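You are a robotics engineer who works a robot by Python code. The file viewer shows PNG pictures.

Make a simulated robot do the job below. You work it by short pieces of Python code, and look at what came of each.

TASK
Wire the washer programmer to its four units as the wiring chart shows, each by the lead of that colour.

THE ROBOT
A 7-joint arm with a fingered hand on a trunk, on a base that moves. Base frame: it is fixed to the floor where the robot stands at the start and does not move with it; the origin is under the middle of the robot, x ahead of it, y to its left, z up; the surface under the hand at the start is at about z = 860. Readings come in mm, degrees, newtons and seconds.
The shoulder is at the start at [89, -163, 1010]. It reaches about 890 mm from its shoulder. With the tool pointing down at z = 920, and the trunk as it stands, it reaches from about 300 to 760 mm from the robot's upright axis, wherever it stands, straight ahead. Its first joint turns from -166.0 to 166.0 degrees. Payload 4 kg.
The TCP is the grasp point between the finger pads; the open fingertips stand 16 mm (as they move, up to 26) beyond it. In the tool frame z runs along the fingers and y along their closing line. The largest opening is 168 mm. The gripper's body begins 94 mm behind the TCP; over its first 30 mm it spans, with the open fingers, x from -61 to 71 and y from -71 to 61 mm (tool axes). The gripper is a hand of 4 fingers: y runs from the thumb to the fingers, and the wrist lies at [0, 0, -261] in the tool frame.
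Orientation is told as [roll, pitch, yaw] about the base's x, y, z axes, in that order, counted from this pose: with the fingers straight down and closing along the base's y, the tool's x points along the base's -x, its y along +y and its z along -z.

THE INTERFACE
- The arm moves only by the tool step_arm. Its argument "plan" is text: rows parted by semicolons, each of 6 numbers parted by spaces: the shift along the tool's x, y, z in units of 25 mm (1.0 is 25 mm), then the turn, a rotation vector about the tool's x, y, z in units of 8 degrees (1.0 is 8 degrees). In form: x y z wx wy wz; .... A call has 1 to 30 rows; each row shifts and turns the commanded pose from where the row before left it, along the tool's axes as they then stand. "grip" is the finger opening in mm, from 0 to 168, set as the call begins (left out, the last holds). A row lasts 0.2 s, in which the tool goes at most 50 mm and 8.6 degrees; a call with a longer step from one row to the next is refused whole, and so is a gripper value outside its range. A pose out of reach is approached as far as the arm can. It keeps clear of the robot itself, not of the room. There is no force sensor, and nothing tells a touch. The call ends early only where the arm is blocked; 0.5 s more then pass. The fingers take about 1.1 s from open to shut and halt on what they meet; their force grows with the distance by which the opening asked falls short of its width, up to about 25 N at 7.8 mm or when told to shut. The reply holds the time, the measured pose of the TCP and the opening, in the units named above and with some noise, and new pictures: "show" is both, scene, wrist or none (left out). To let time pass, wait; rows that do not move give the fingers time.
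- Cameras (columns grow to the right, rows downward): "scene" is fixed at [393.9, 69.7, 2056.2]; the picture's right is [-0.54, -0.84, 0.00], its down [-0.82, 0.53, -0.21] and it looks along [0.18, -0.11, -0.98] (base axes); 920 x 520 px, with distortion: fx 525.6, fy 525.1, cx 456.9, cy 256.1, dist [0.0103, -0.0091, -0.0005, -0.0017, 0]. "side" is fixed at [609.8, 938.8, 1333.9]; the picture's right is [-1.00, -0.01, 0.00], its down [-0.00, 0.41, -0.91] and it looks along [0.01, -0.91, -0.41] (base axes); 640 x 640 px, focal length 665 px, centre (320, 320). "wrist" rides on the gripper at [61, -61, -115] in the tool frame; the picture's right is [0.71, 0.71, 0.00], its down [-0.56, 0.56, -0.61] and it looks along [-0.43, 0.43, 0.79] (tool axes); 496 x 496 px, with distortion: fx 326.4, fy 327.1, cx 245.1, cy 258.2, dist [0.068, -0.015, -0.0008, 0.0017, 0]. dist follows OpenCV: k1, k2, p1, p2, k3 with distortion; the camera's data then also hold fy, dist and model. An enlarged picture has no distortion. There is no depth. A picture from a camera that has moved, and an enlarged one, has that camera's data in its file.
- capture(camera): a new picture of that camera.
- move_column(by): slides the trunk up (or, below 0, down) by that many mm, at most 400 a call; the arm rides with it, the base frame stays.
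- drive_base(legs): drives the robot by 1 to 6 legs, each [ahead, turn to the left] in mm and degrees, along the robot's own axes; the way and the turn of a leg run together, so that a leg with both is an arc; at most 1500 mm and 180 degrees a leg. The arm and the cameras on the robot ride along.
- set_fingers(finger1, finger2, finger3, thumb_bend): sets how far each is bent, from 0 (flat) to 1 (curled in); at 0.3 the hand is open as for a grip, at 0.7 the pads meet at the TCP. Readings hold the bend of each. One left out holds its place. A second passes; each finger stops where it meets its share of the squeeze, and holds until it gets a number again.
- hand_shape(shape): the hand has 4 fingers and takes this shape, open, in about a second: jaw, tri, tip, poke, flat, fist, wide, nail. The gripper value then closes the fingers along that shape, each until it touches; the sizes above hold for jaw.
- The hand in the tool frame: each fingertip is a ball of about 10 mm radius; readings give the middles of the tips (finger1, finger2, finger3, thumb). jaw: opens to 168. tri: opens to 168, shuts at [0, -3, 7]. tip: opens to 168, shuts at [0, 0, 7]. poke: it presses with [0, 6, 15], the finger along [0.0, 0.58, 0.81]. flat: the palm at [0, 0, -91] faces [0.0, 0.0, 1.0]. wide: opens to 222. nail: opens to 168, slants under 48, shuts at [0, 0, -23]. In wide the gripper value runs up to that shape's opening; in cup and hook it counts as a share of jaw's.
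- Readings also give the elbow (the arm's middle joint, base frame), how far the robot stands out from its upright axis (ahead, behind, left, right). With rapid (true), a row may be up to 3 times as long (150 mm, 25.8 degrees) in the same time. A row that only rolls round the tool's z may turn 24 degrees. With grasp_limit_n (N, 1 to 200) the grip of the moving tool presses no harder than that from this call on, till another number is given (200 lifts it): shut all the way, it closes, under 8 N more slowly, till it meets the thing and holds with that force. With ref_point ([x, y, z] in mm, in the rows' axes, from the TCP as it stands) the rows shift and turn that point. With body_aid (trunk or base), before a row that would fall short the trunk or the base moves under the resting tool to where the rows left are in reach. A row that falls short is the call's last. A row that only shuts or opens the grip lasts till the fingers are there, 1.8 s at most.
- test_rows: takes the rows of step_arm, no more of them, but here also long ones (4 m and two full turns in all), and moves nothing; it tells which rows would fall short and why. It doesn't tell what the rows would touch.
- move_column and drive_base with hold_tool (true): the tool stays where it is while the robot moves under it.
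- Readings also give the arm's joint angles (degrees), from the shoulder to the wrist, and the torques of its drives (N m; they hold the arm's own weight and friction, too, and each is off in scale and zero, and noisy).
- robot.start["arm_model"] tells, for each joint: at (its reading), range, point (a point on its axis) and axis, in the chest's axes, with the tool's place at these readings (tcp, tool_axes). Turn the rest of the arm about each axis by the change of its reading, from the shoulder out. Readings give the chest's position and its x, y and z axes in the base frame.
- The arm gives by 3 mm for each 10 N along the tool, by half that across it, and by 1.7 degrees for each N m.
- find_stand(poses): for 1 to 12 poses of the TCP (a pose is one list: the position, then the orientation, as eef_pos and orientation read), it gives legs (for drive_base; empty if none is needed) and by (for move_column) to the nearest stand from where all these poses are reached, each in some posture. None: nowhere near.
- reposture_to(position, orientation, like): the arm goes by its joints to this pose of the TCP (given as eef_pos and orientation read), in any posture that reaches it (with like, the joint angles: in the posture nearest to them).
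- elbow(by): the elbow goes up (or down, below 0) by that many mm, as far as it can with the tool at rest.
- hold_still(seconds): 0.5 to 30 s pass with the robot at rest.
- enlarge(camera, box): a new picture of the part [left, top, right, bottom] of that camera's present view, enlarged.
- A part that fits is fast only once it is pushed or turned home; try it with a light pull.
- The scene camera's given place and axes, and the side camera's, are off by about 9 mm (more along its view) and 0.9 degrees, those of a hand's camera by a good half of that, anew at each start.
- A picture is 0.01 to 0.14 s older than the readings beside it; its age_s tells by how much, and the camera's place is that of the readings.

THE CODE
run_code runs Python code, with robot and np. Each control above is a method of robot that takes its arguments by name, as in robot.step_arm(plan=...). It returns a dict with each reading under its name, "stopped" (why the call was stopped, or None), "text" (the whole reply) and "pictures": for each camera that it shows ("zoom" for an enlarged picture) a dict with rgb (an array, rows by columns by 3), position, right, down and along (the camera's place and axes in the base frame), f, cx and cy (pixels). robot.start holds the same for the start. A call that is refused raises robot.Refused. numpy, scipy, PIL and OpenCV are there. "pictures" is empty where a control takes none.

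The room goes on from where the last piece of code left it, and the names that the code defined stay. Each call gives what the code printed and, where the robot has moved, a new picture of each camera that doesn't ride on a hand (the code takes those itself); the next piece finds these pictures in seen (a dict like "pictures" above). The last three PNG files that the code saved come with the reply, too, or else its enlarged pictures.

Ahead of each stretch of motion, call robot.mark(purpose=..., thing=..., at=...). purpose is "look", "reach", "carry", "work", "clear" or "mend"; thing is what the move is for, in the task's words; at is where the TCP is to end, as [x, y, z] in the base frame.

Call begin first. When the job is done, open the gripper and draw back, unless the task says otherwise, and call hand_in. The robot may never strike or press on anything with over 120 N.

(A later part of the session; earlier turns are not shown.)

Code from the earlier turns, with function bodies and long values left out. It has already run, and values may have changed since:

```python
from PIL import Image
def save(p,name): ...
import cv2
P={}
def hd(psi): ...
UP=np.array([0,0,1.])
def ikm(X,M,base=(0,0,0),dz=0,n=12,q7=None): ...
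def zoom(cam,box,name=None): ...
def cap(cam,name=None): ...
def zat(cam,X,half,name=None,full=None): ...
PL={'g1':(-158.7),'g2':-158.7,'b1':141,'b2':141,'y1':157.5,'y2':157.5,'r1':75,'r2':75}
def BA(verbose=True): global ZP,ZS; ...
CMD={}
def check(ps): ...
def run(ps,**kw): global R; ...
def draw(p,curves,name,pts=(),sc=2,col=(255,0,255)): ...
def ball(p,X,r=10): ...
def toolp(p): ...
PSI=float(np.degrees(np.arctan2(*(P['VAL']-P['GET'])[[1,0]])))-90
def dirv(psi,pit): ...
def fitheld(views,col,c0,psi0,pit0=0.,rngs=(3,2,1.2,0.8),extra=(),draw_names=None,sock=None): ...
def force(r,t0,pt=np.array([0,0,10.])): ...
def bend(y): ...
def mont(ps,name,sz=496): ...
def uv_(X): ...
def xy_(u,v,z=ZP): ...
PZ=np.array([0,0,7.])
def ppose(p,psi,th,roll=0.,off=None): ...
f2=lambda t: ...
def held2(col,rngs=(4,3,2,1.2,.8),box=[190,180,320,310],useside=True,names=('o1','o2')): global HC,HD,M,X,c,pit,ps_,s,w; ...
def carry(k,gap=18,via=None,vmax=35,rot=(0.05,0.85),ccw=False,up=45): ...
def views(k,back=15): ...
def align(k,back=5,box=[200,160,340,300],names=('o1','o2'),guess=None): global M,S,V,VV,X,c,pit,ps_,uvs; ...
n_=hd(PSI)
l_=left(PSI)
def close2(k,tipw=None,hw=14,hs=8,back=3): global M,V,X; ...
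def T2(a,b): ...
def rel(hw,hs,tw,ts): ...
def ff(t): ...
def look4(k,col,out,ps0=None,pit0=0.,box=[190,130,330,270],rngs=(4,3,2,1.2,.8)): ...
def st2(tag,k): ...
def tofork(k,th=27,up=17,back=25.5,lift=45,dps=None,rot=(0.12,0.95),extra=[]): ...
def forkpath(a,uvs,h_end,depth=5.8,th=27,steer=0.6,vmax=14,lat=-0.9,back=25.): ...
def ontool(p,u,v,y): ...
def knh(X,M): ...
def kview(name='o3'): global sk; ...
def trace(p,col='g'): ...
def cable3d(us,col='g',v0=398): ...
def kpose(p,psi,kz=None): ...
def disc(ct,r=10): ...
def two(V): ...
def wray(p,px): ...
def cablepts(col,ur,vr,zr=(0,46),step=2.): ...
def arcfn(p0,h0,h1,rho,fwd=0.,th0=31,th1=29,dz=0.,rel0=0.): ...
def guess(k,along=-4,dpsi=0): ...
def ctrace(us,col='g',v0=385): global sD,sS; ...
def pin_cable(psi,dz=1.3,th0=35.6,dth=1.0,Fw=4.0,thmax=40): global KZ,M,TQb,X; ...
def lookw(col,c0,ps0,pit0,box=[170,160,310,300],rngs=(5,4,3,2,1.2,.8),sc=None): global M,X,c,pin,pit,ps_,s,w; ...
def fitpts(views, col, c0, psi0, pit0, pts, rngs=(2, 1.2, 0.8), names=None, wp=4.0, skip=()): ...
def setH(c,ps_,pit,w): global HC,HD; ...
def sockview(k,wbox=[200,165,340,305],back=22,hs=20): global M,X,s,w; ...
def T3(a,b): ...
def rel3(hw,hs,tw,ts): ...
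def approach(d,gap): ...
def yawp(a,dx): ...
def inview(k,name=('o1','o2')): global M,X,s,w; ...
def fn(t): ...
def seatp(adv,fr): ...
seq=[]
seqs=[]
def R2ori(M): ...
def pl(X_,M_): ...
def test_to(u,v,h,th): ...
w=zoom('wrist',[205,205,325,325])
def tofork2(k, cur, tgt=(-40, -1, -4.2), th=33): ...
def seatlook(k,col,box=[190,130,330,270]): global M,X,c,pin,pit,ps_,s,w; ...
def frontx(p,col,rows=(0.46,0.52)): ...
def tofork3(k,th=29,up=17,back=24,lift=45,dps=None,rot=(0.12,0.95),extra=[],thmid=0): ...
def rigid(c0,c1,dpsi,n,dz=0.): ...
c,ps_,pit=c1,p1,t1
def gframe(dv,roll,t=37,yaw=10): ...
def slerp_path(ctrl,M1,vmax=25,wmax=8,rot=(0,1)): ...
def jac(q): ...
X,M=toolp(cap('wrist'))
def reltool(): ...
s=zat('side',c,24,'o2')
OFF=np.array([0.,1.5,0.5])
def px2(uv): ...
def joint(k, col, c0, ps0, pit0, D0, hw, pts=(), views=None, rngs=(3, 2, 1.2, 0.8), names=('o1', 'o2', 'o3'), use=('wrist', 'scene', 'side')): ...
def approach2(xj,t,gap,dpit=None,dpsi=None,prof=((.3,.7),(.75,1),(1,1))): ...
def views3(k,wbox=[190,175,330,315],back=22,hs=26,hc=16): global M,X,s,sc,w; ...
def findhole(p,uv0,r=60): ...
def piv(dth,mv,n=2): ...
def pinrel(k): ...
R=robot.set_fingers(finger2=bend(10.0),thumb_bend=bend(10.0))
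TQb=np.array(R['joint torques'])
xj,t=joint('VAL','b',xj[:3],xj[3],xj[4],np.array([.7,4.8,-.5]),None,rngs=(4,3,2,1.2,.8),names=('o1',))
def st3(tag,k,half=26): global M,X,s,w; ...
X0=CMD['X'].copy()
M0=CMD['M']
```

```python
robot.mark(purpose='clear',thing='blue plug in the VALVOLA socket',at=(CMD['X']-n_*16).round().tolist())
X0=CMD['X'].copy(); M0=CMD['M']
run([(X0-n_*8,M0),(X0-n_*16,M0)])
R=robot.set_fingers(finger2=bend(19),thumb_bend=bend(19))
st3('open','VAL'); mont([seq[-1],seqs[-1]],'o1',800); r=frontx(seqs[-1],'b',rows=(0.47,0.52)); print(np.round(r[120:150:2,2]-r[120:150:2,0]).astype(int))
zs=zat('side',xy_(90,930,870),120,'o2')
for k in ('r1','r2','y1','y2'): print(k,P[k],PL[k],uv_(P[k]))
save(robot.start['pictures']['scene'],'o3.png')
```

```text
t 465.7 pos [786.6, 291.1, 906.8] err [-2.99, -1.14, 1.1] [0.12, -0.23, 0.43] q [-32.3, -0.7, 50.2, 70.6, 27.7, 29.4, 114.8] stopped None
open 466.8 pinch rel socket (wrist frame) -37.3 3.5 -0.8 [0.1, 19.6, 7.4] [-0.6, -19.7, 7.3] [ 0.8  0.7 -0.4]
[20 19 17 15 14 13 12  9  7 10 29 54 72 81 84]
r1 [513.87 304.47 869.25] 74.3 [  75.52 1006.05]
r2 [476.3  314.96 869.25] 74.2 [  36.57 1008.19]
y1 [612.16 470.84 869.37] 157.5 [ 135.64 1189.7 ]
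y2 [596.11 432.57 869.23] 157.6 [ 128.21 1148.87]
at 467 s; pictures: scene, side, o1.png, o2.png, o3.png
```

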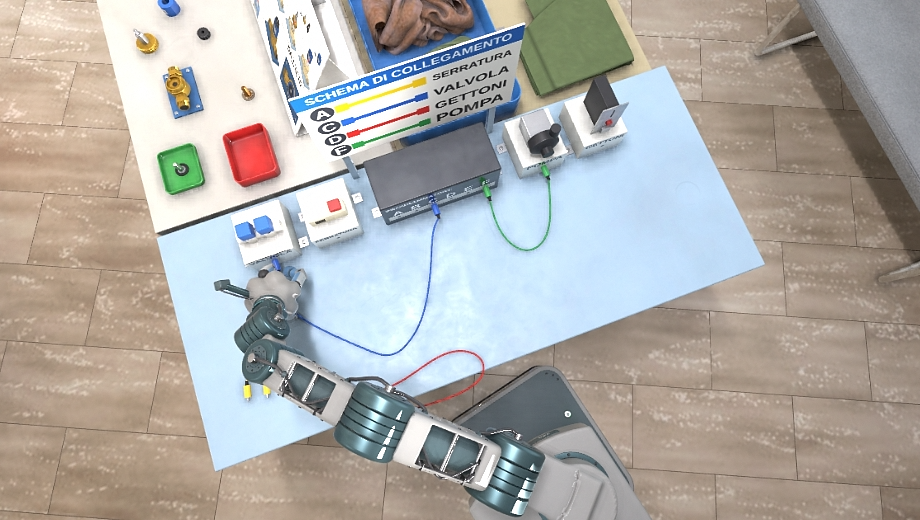

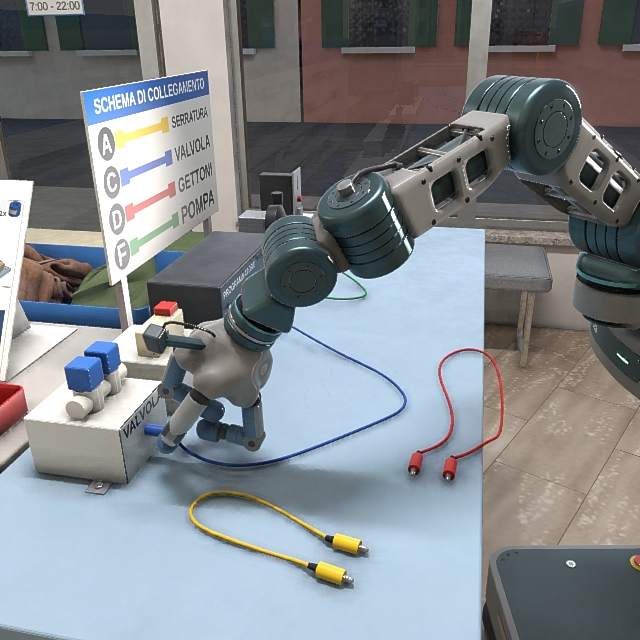

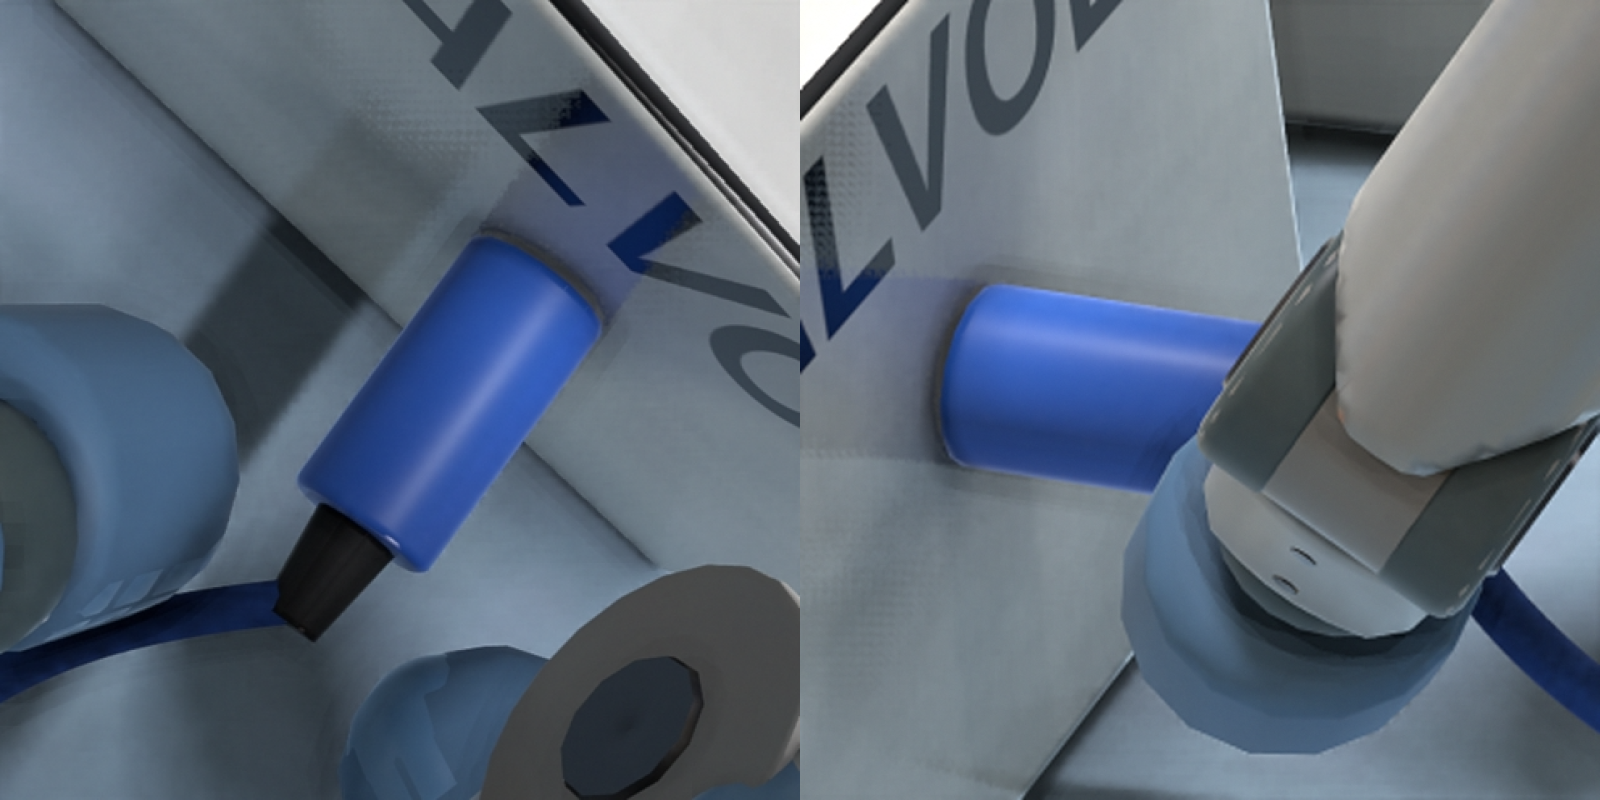

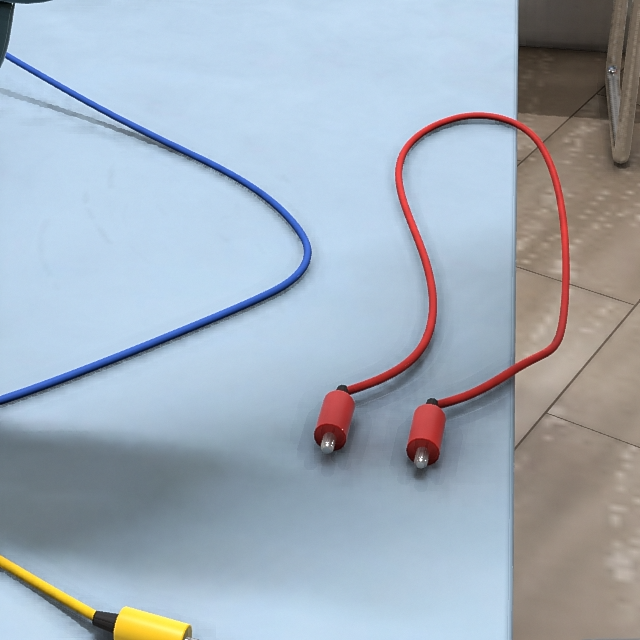

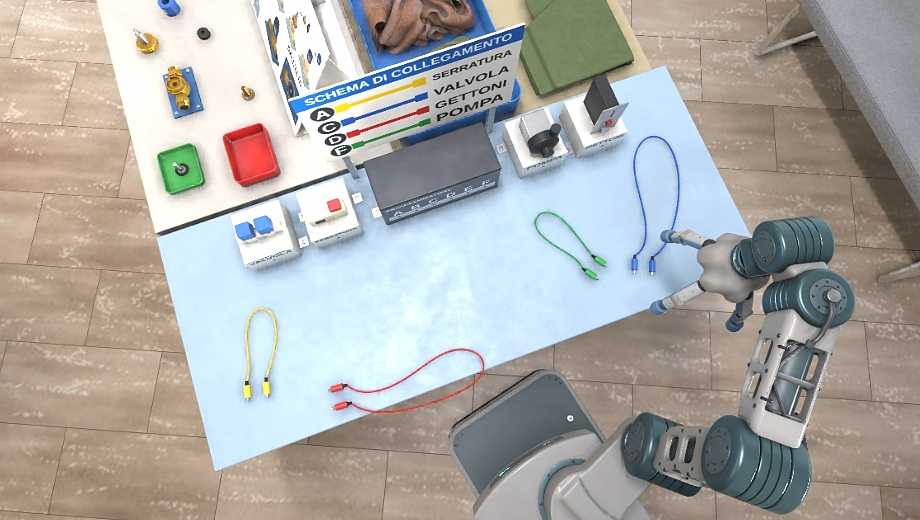

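```python
st3('now','VAL')
mont([seqs[-4],seqs[-1]] if len(seqs)>3 else seqs[-2:],'o2',800); mont(seq[-2:],'o1',800)
cap('scene','o3')
print(len(seqs)); print(R['text'][:1500])
```

```text
now 466.8 pinch rel socket (wrist frame) -37.3 3.5 -0.8 [0.1, 19.6, 7.4] [-0.6, -19.7, 7.3] [ 0.8  0.7 -0.4]
28
clock: 466.8
eef_pos: [787.1, 290.6, 906.7]
orientation: [-0.2, 35.3, 167.8]
finger_gap: 52.3
shape: fingers
bend: [1.0, 0.65, 0.71, 0.65]
fingertips: [[-24.2, 0.0, -52.8], [0.1, 19.6, 7.4], [-24.1, -0.3, -24.7], [-0.6, -19.7, 7.3]]
joint angles: [-32.3, -0.6, 50.2, 70.6, 27.7, 29.4, 114.8]
joint torques: [-0.12, 0.29, -16.18, -5.58, 0.9, -1.03, 0.07]
elbow: [402.8, 211.1, 1230.5]
trunk travel left (down, up): [-574.0, 16.0]
robot x, y, heading: [18.4, 1.5, -0.0]
stands out: [795.0, 255.0, 379.0, 267.0]
chest position: [15.2, -0.3, 1092.2]
chest axes: [[1.0, -0.0002, 0.0], [0.0002, 1.0, -0.0002], [0.0, 0.0002, 1.0]]
at 467 s; pictures: o2.png, o1.png, o3.png
```

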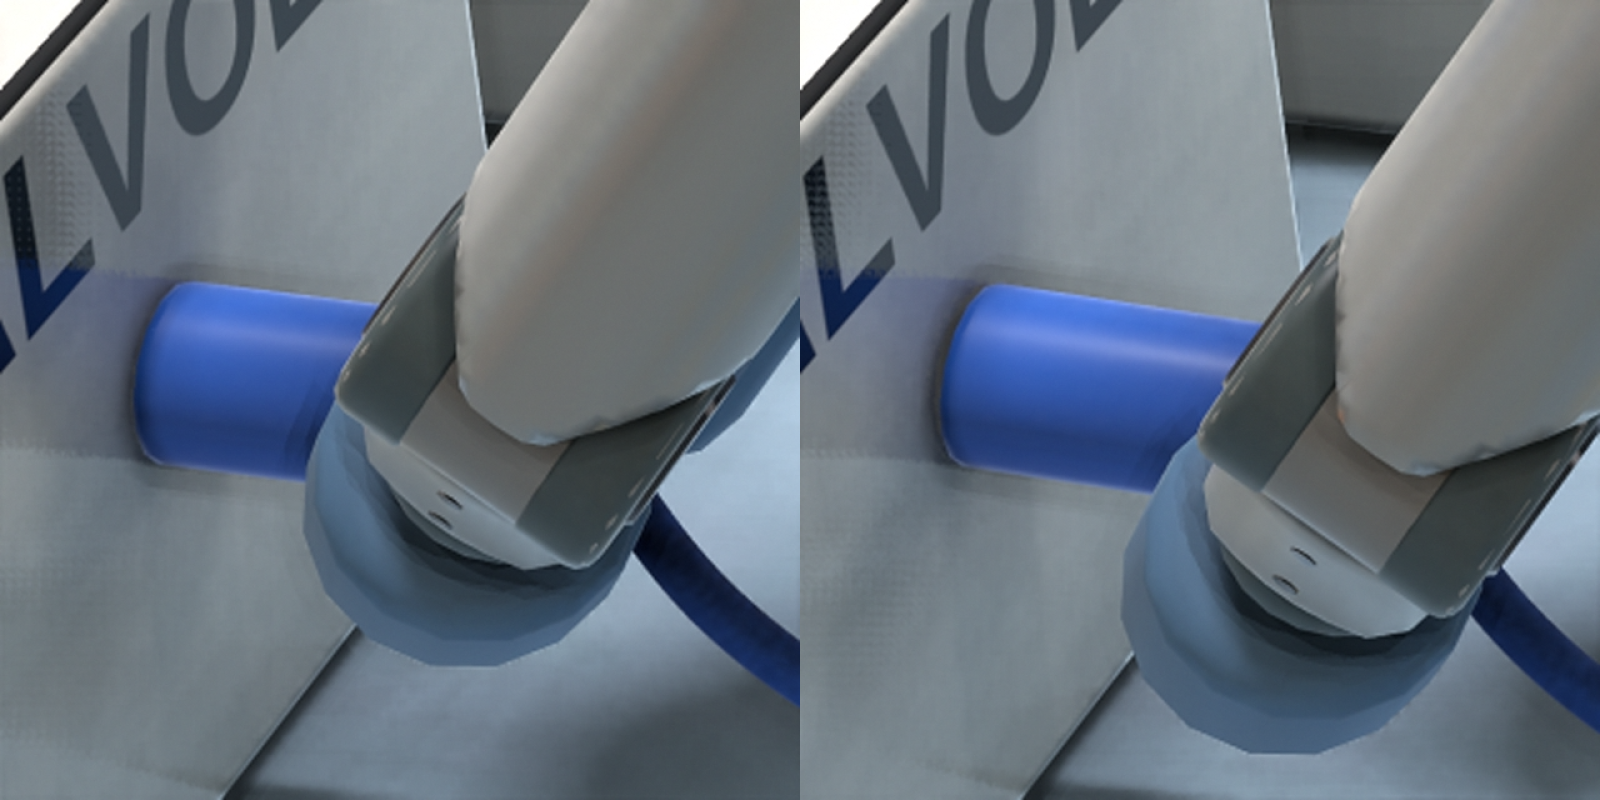

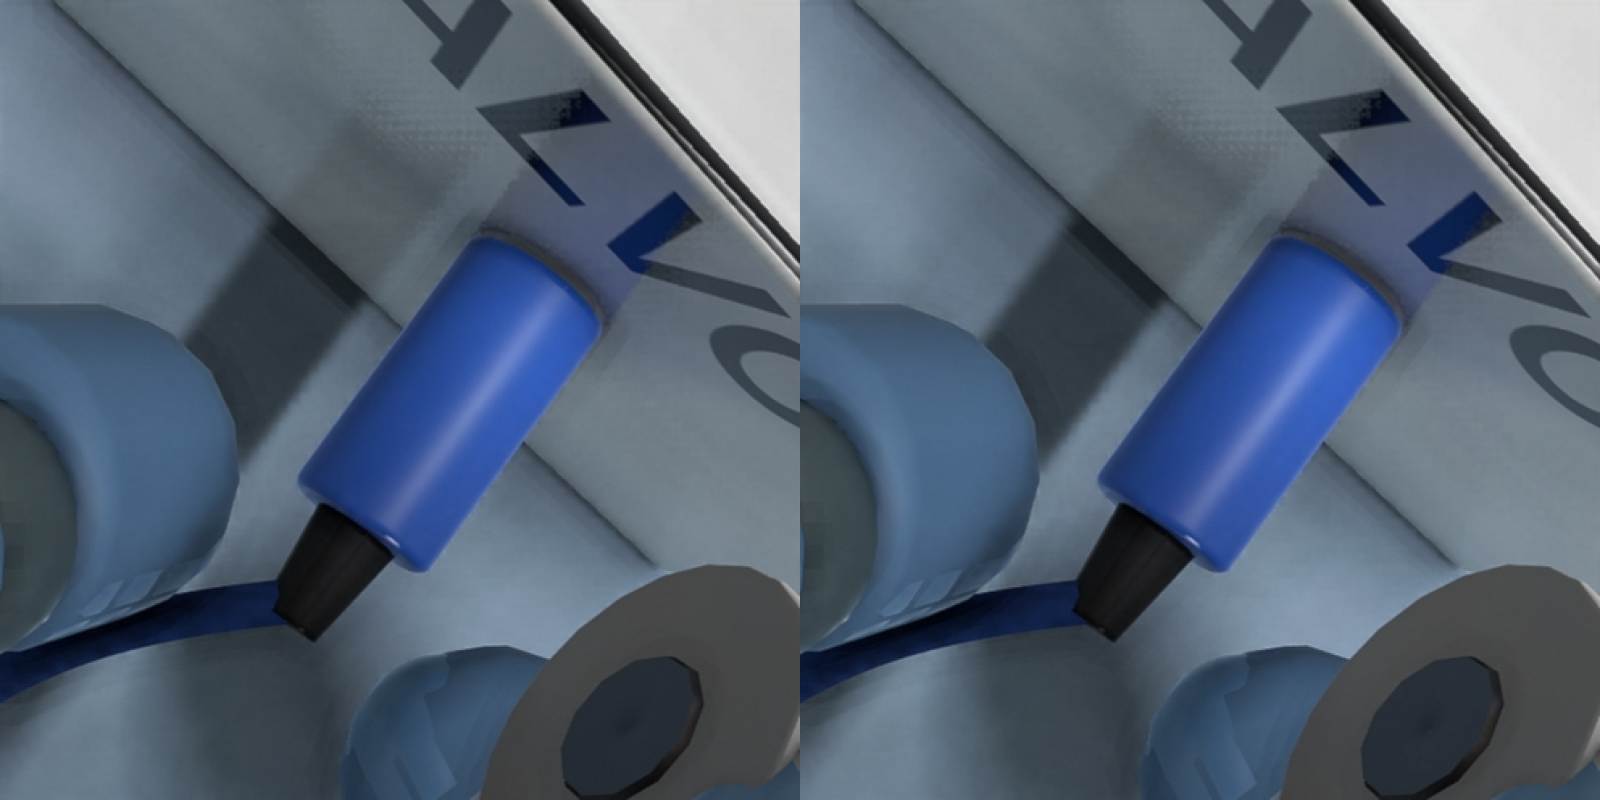

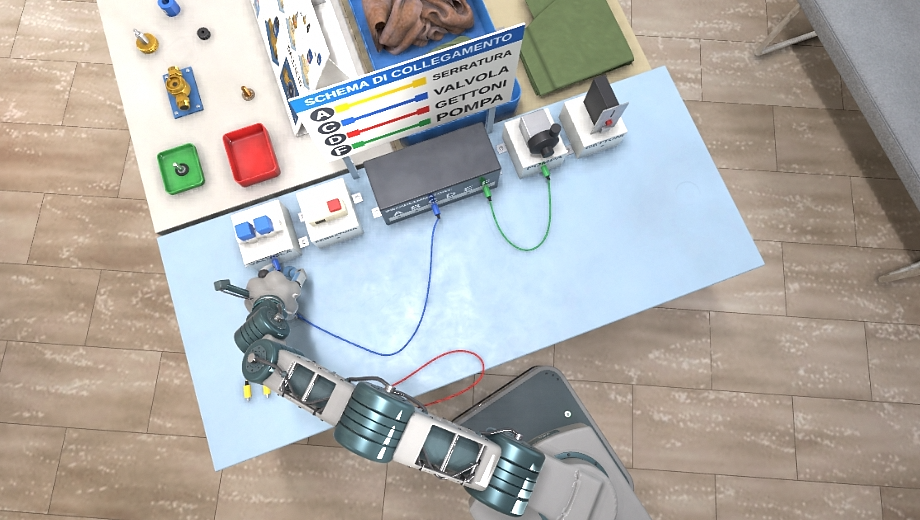

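```python
print(c,ps_,pit,xj)
w=zoom('wrist',[190,140,340,290]); X,M=toolp(w); pin=X+M@PZ
c0=P['VAL']-n_*13.3+l_*5.5
c,ps_,pit=fitheld([w],'b',c0,PSI,2.,draw_names=('o1',),rngs=(4,3,2,1.2,.8)); dv=dirv(ps_,pit); r=pin-(c-dv*12.8)
print(ps_,pit,'pinch rel rear %.1f %.1f %.1f'%(r@n_,r@l_,r[2]))
views3('VAL',wbox=[190,140,340,290])
xj,t=joint('VAL','b',P['VAL']-n_*13.3,PSI,2.,[0,5.5,0.5],None)
pinrel('VAL')
```

```text
[787.87 290.08 901.96] -11.901930569143833 3.882154381620622 [808.83 282.1  901.54 -13.1    1.08   1.61   1.5   -2.63]
edges [('wrist', 'body', 109), ('wrist', 'boot', 39)] med res 0.021 rp 6.72
-9.810372453868174 6.837233649299495 pinch rel rear -10.6 0.1 2.4
[('wrist', 108), ('scene', 66), ('side', 70)] res 0.05 psi -11.5 pit 3.1 tip-hole 9.36 -0.10 0.16 D [-0.1  3.9 -2.2]
pinch rel socket -36.4 -0.2 1.4  rel rear centre -11.0 0.4 3.1
at 467 s; pictures: o1.png, o2.png, o3.png
```

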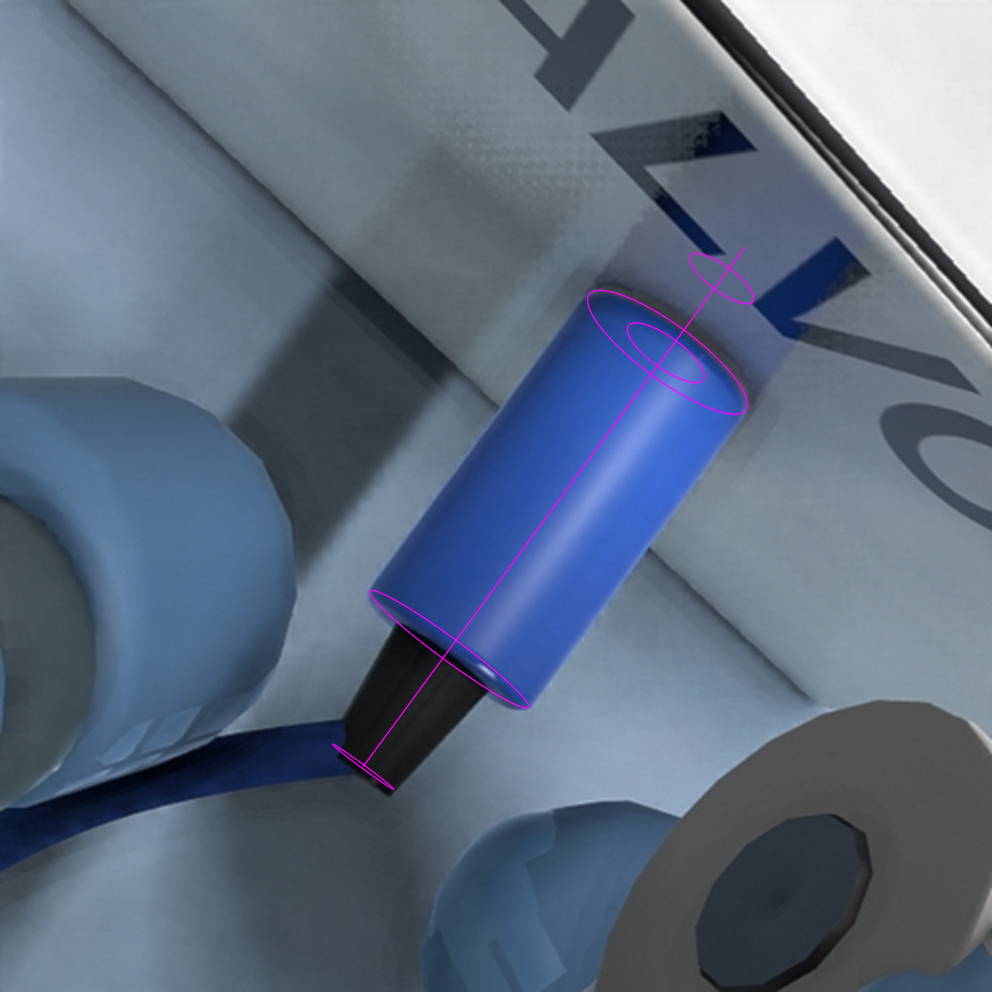

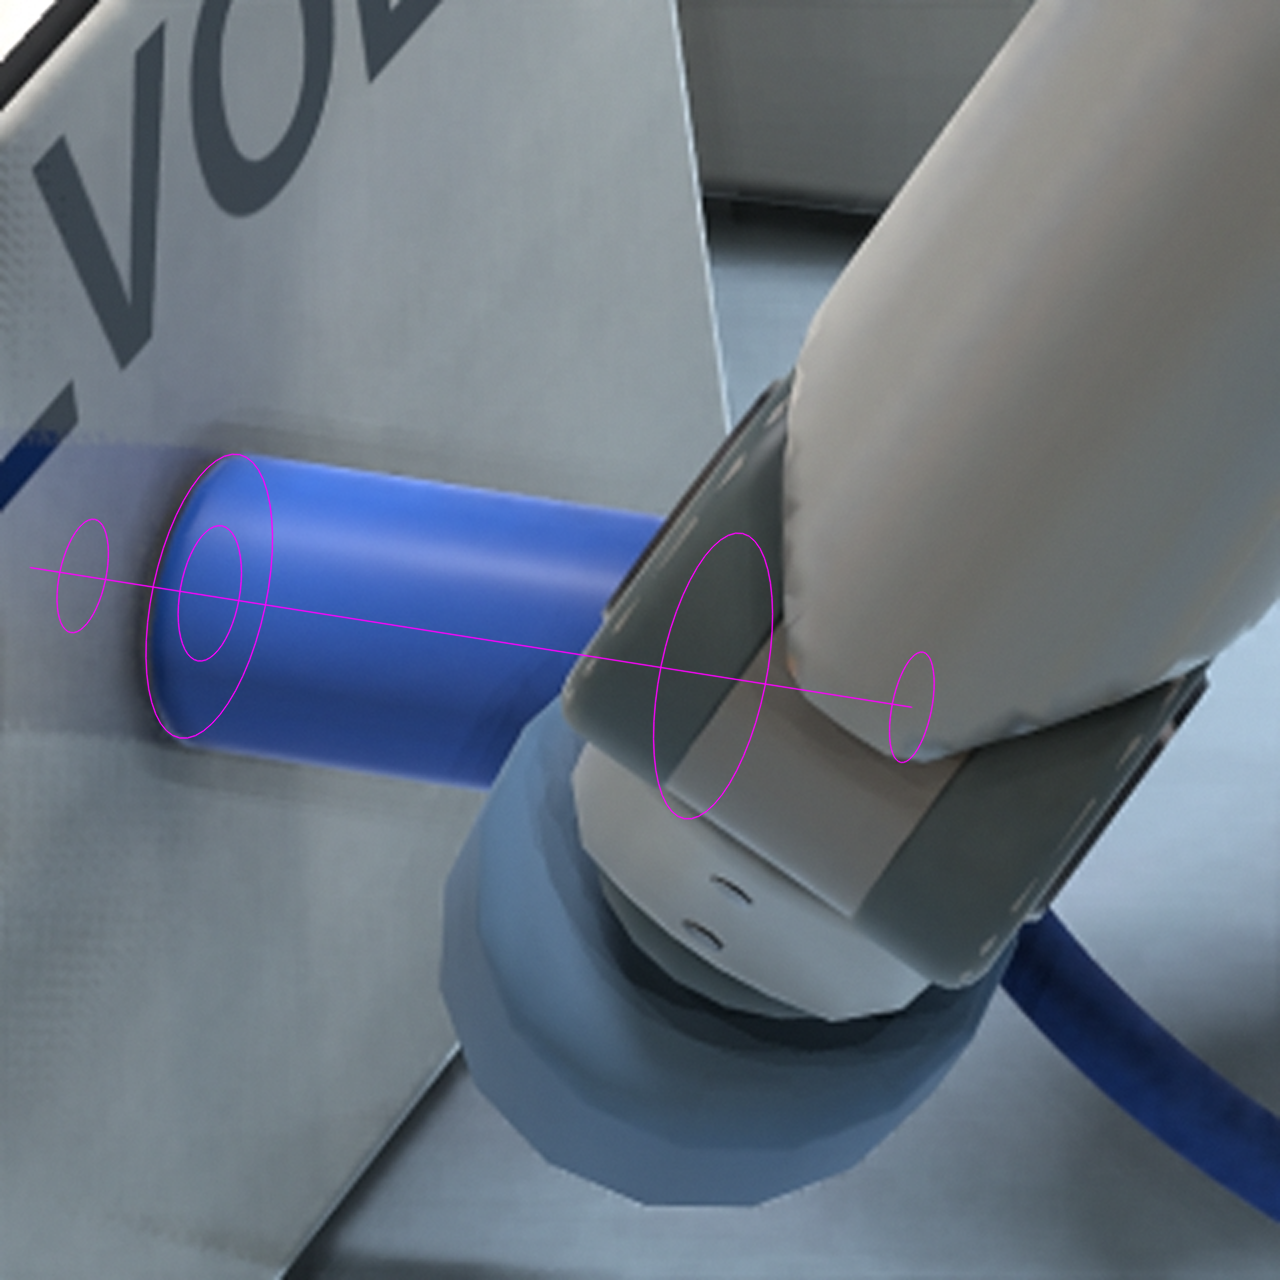

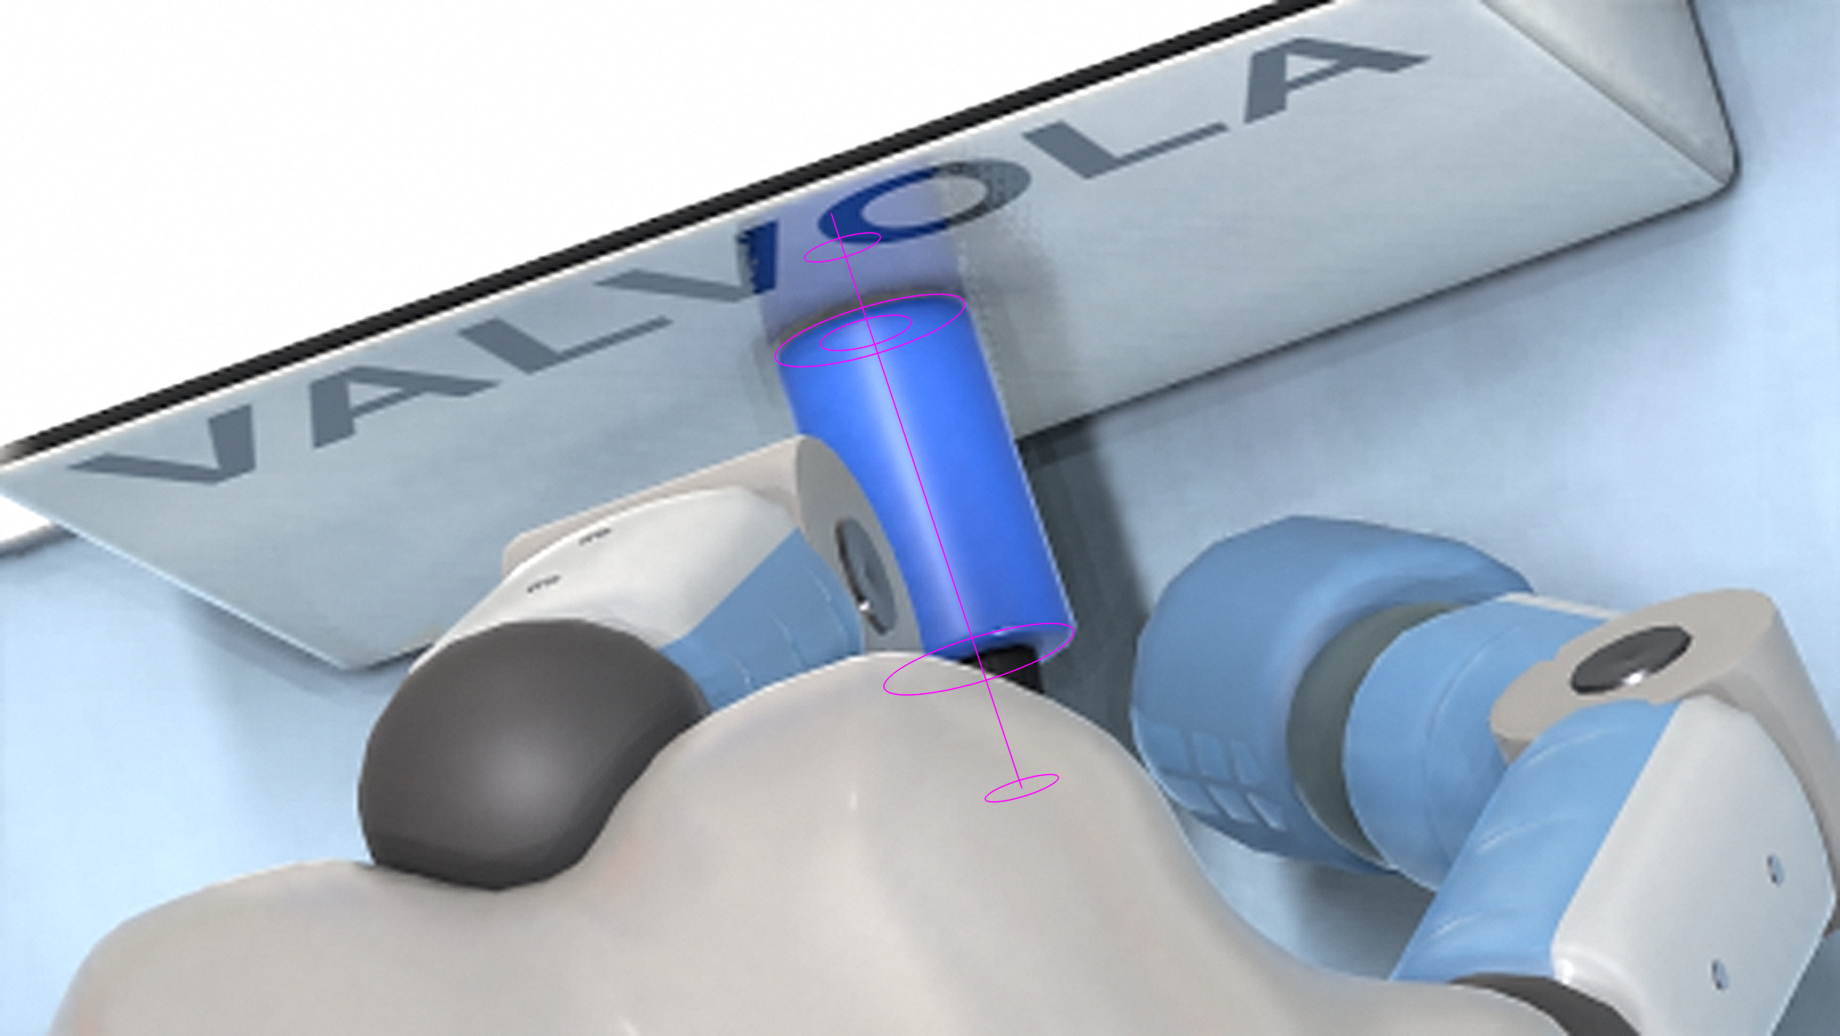

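```python
cap('side','o1')
zs=zat('side',P['r1']-hd(PL['r1'])*0,60,'o2')
print({k:(P[k],PL[k]) for k in ['r1','r2','y1','y2']}); print(P['D'],P['GET'],uv_(P['D']),uv_(P['GET']))
```

```text
{'r1': (array([513.87, 304.47, 869.25]), 74.3), 'r2': (array([476.3 , 314.96, 869.25]), 74.2), 'y1': (array([612.16, 470.84, 869.37]), 157.5), 'y2': (array([596.11, 432.57, 869.23]), 157.6)}
[ 737.03 -128.47  902.86] [ 655.23 -499.66  902.06] [386.78 631.4 ] [386.92 251.31]
at 467 s; pictures: o1.png, o2.png
```

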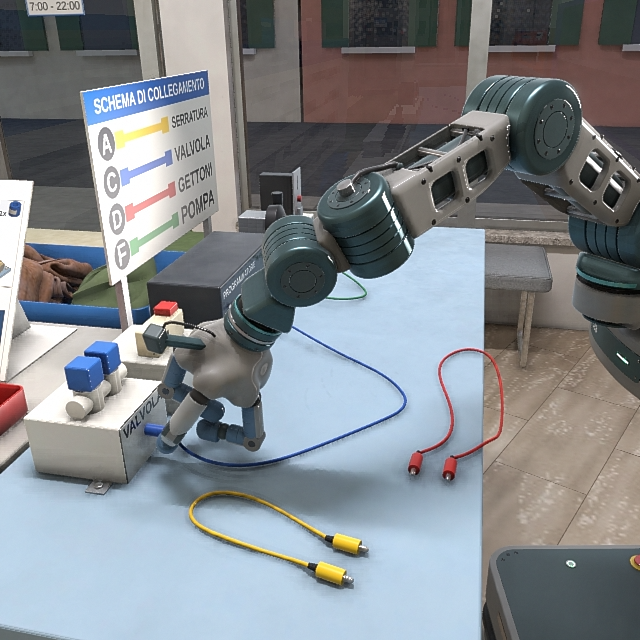

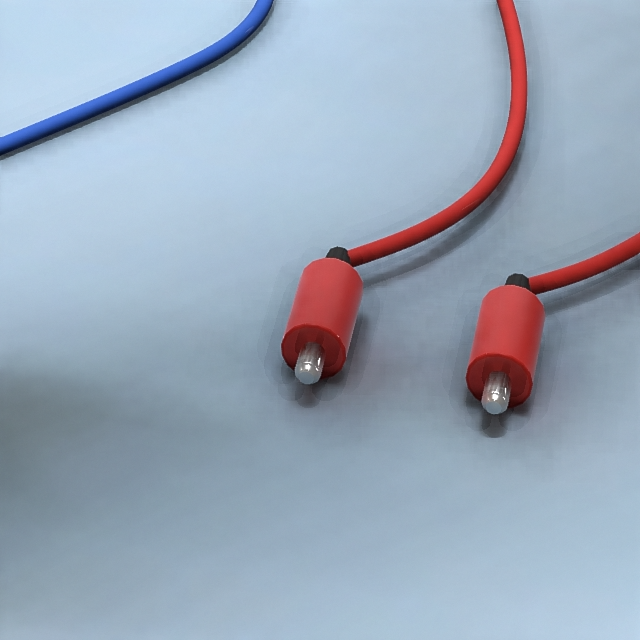

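```python
print(OFF, CMD['X']-toolp(cap('wrist'))[0])
for thm in (0,-15):
    ps=tofork3('r1',thmid=thm); print(len(ps),check(ps))
# edge pose
for v in (1090,):
    Xe,Me=ppose(xy_(8.5,v,ZP+6),167.55,29); print(Xe,[ (round(m,0),q.round(0).tolist()) for m,q in ikm(Xe,Me,base=(18.4,1.5,0))[:6]])
for k in ['r1','r2','y1','y2']: print(k,uv_(P[k]))
```

```text
[0.  1.5 0.5] [ 2.51  1.93 -1.27]
13 every row is in reach
fingertips at the last pose, as now bent (base frame): [[491.0, 233.0, 927.0], [524.0, 276.0, 886.0], [495.0, 247.0, 902.0], [485.0, 287.0, 886.0]]
14 every row is in reach
fingertips at the last pose, as now bent (base frame): [[491.0, 233.0, 927.0], [524.0, 276.0, 886.0], [495.0, 247.0, 902.0], [485.0, 287.0, 886.0]]
[469.83 401.66 881.9 ] [(np.float64(17.0), [-33.0, 4.0, 57.0, 64.0, -67.0, 70.0, 13.0]), (np.float64(17.0), [-33.0, 4.0, 57.0, 64.0, -67.0, 70.0, 13.0]), (np.float64(16.0), [-31.0, 2.0, 57.0, 63.0, -68.0, 70.0, 14.0]), (np.float64(16.0), [-31.0, 1.0, 57.0, 63.0, -68.0, 70.0, 15.0]), (np.float64(15.0), [-29.0, -1.0, 58.0, 62.0, -69.0, 69.0, 16.0]), (np.float64(14.0), [-27.0, -3.0, 58.0, 61.0, -70.0, 69.0, 17.0])]
r1 [  75.52 1006.05]
r2 [  36.57 1008.19]
y1 [ 135.64 1189.7 ]
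y2 [ 128.21 1148.87]
at 467 s; pictures: scene, side
```

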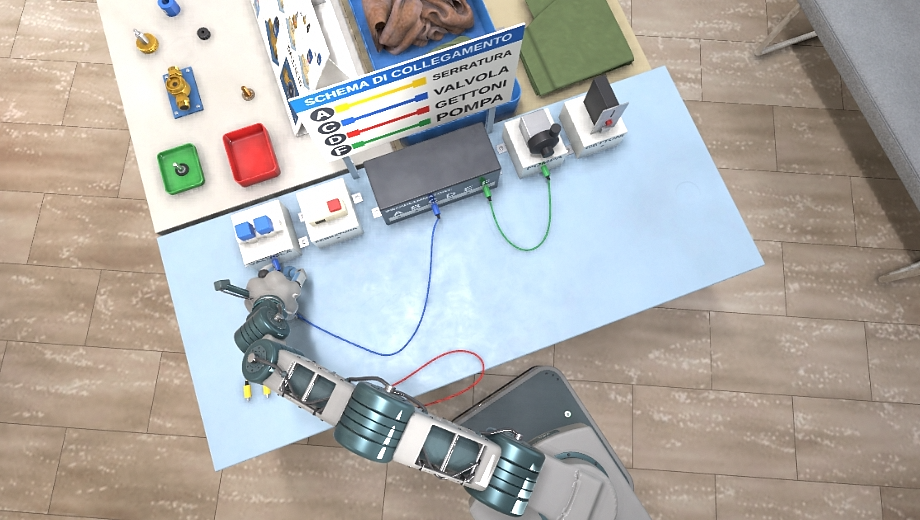

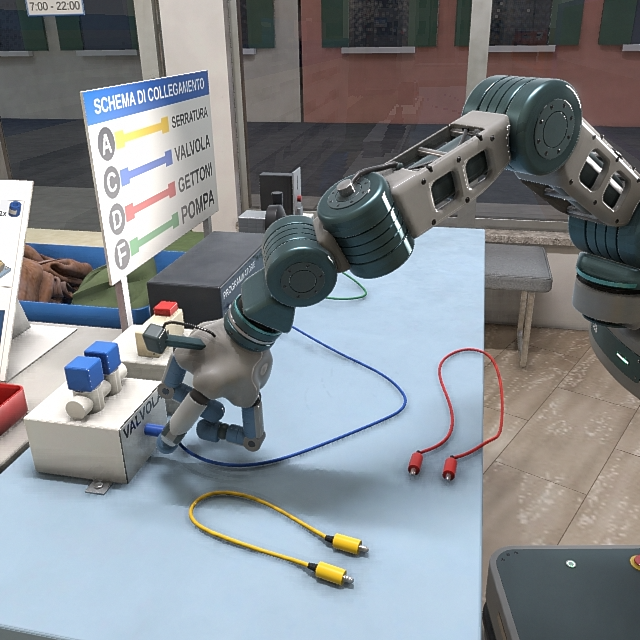

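```python
ps=tofork3('r1',thmid=0)
robot.mark(purpose='clear',thing='blue plug in VALVOLA',at=[float(v) for v in ps[0][0]])
print([ (p[0]-CMD['X']).round(1).tolist() for p in ps[:3]])
run(ps[:1])
st3('free','VAL'); mont([seqs[-5],seqs[-1]],'o2',800); mont(seq[-2:],'o1',800)
```

```text
[[-9.4, 1.7, 17.2], [-21.5, 2.9, 25.7], [-37.7, 3.8, 31.5]]
t 467.5 pos [779.5, 293.7, 923.3] err [-0.72, -0.21, 0.42] [0.1, -0.33, 0.43] q [-32.8, -0.8, 47.1, 72.7, 28.3, 30.4, 114.6] stopped None
free 467.5 pinch rel socket (wrist frame) -45.6 4.2 16.5 [0.5, 20.3, 5.8] [-0.6, -19.7, 7.3] [ 1.   0.9 -0.5]
at 468 s; pictures: scene, side, o2.png, o1.png
```

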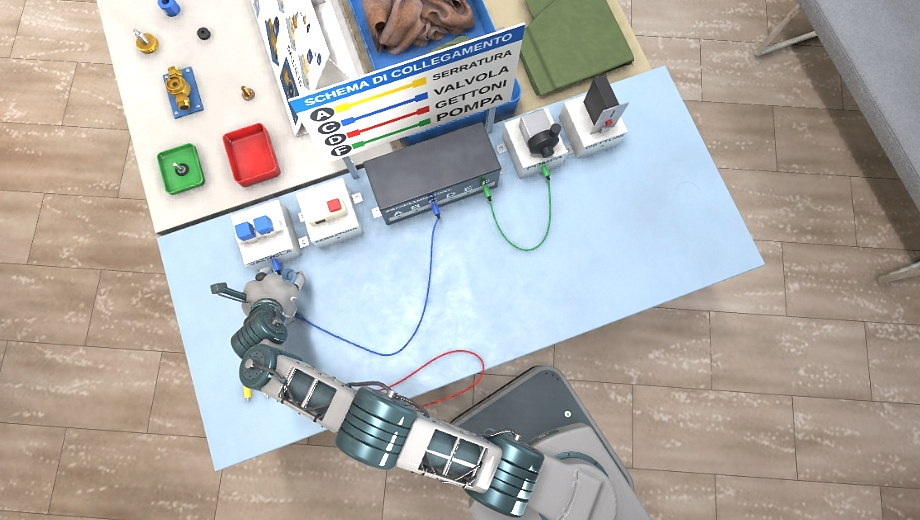

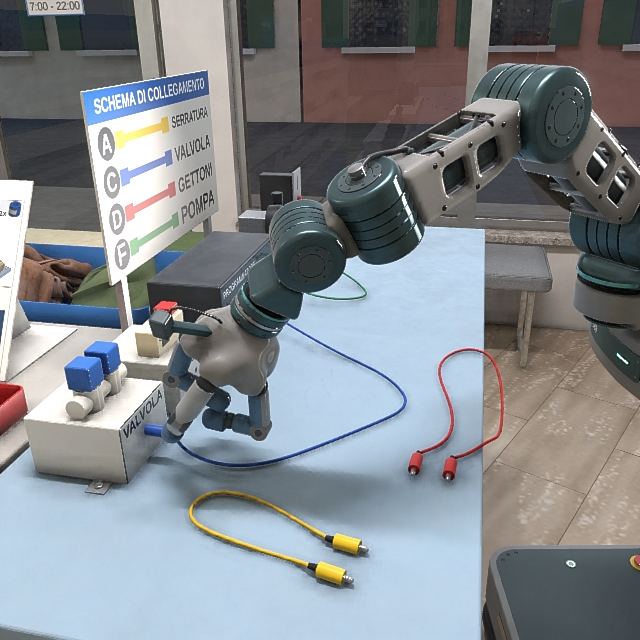

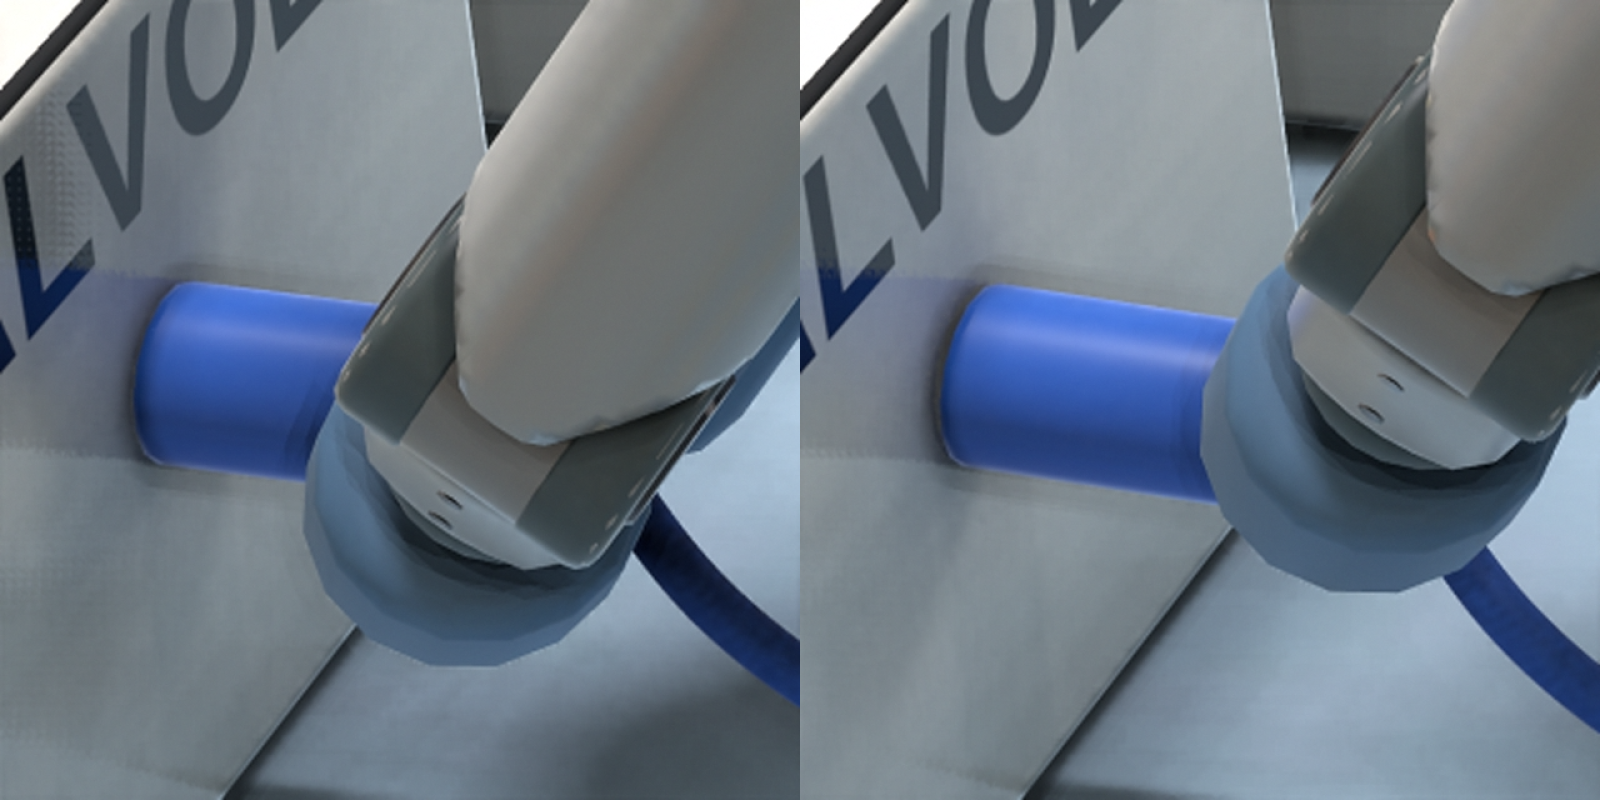

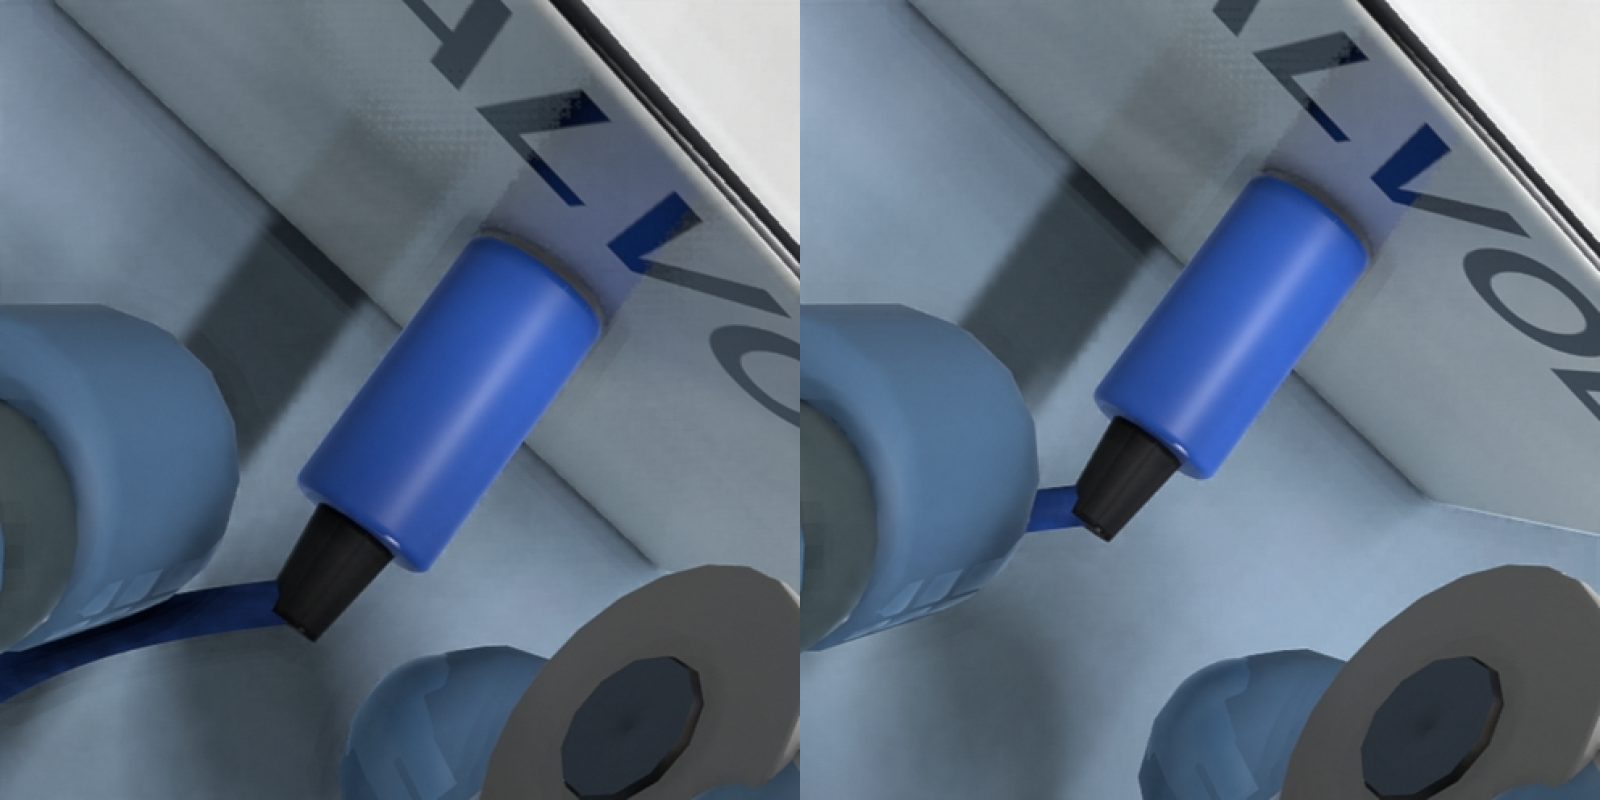

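```python
def edge_x(p):
    im=cv2.resize(p['rgb'],(800,800),interpolation=cv2.INTER_AREA).astype(float); r=im[375:400].mean(0); b=(r[:,2]-r[:,0])/(r.sum(1)+1); i=np.argmax(b[100:260]>0.25)+100; return i
print([ (i,edge_x(p),round(p['f'])) for i,p in list(enumerate(seqs))[-12:]])
ims=[cv2.resize(p['rgb'],(800,800),interpolation=cv2.INTER_AREA)[220:540,80:400] for p in seqs[-10:]]
Image.fromarray(np.vstack([np.hstack(ims[:5]),np.hstack(ims[5:])])).save('o1.png')
```

```text
[(17, np.int64(213), 8861), (18, np.int64(218), 8861), (19, np.int64(216), 8861), (20, np.int64(107), 8861), (21, np.int64(107), 8861), (22, np.int64(107), 8861), (23, np.int64(208), 8180), (24, np.int64(135), 8180), (25, np.int64(132), 8180), (26, np.int64(142), 8180), (27, np.int64(142), 8180), (28, np.int64(142), 8180)]
at 468 s; pictures: o1.png
```

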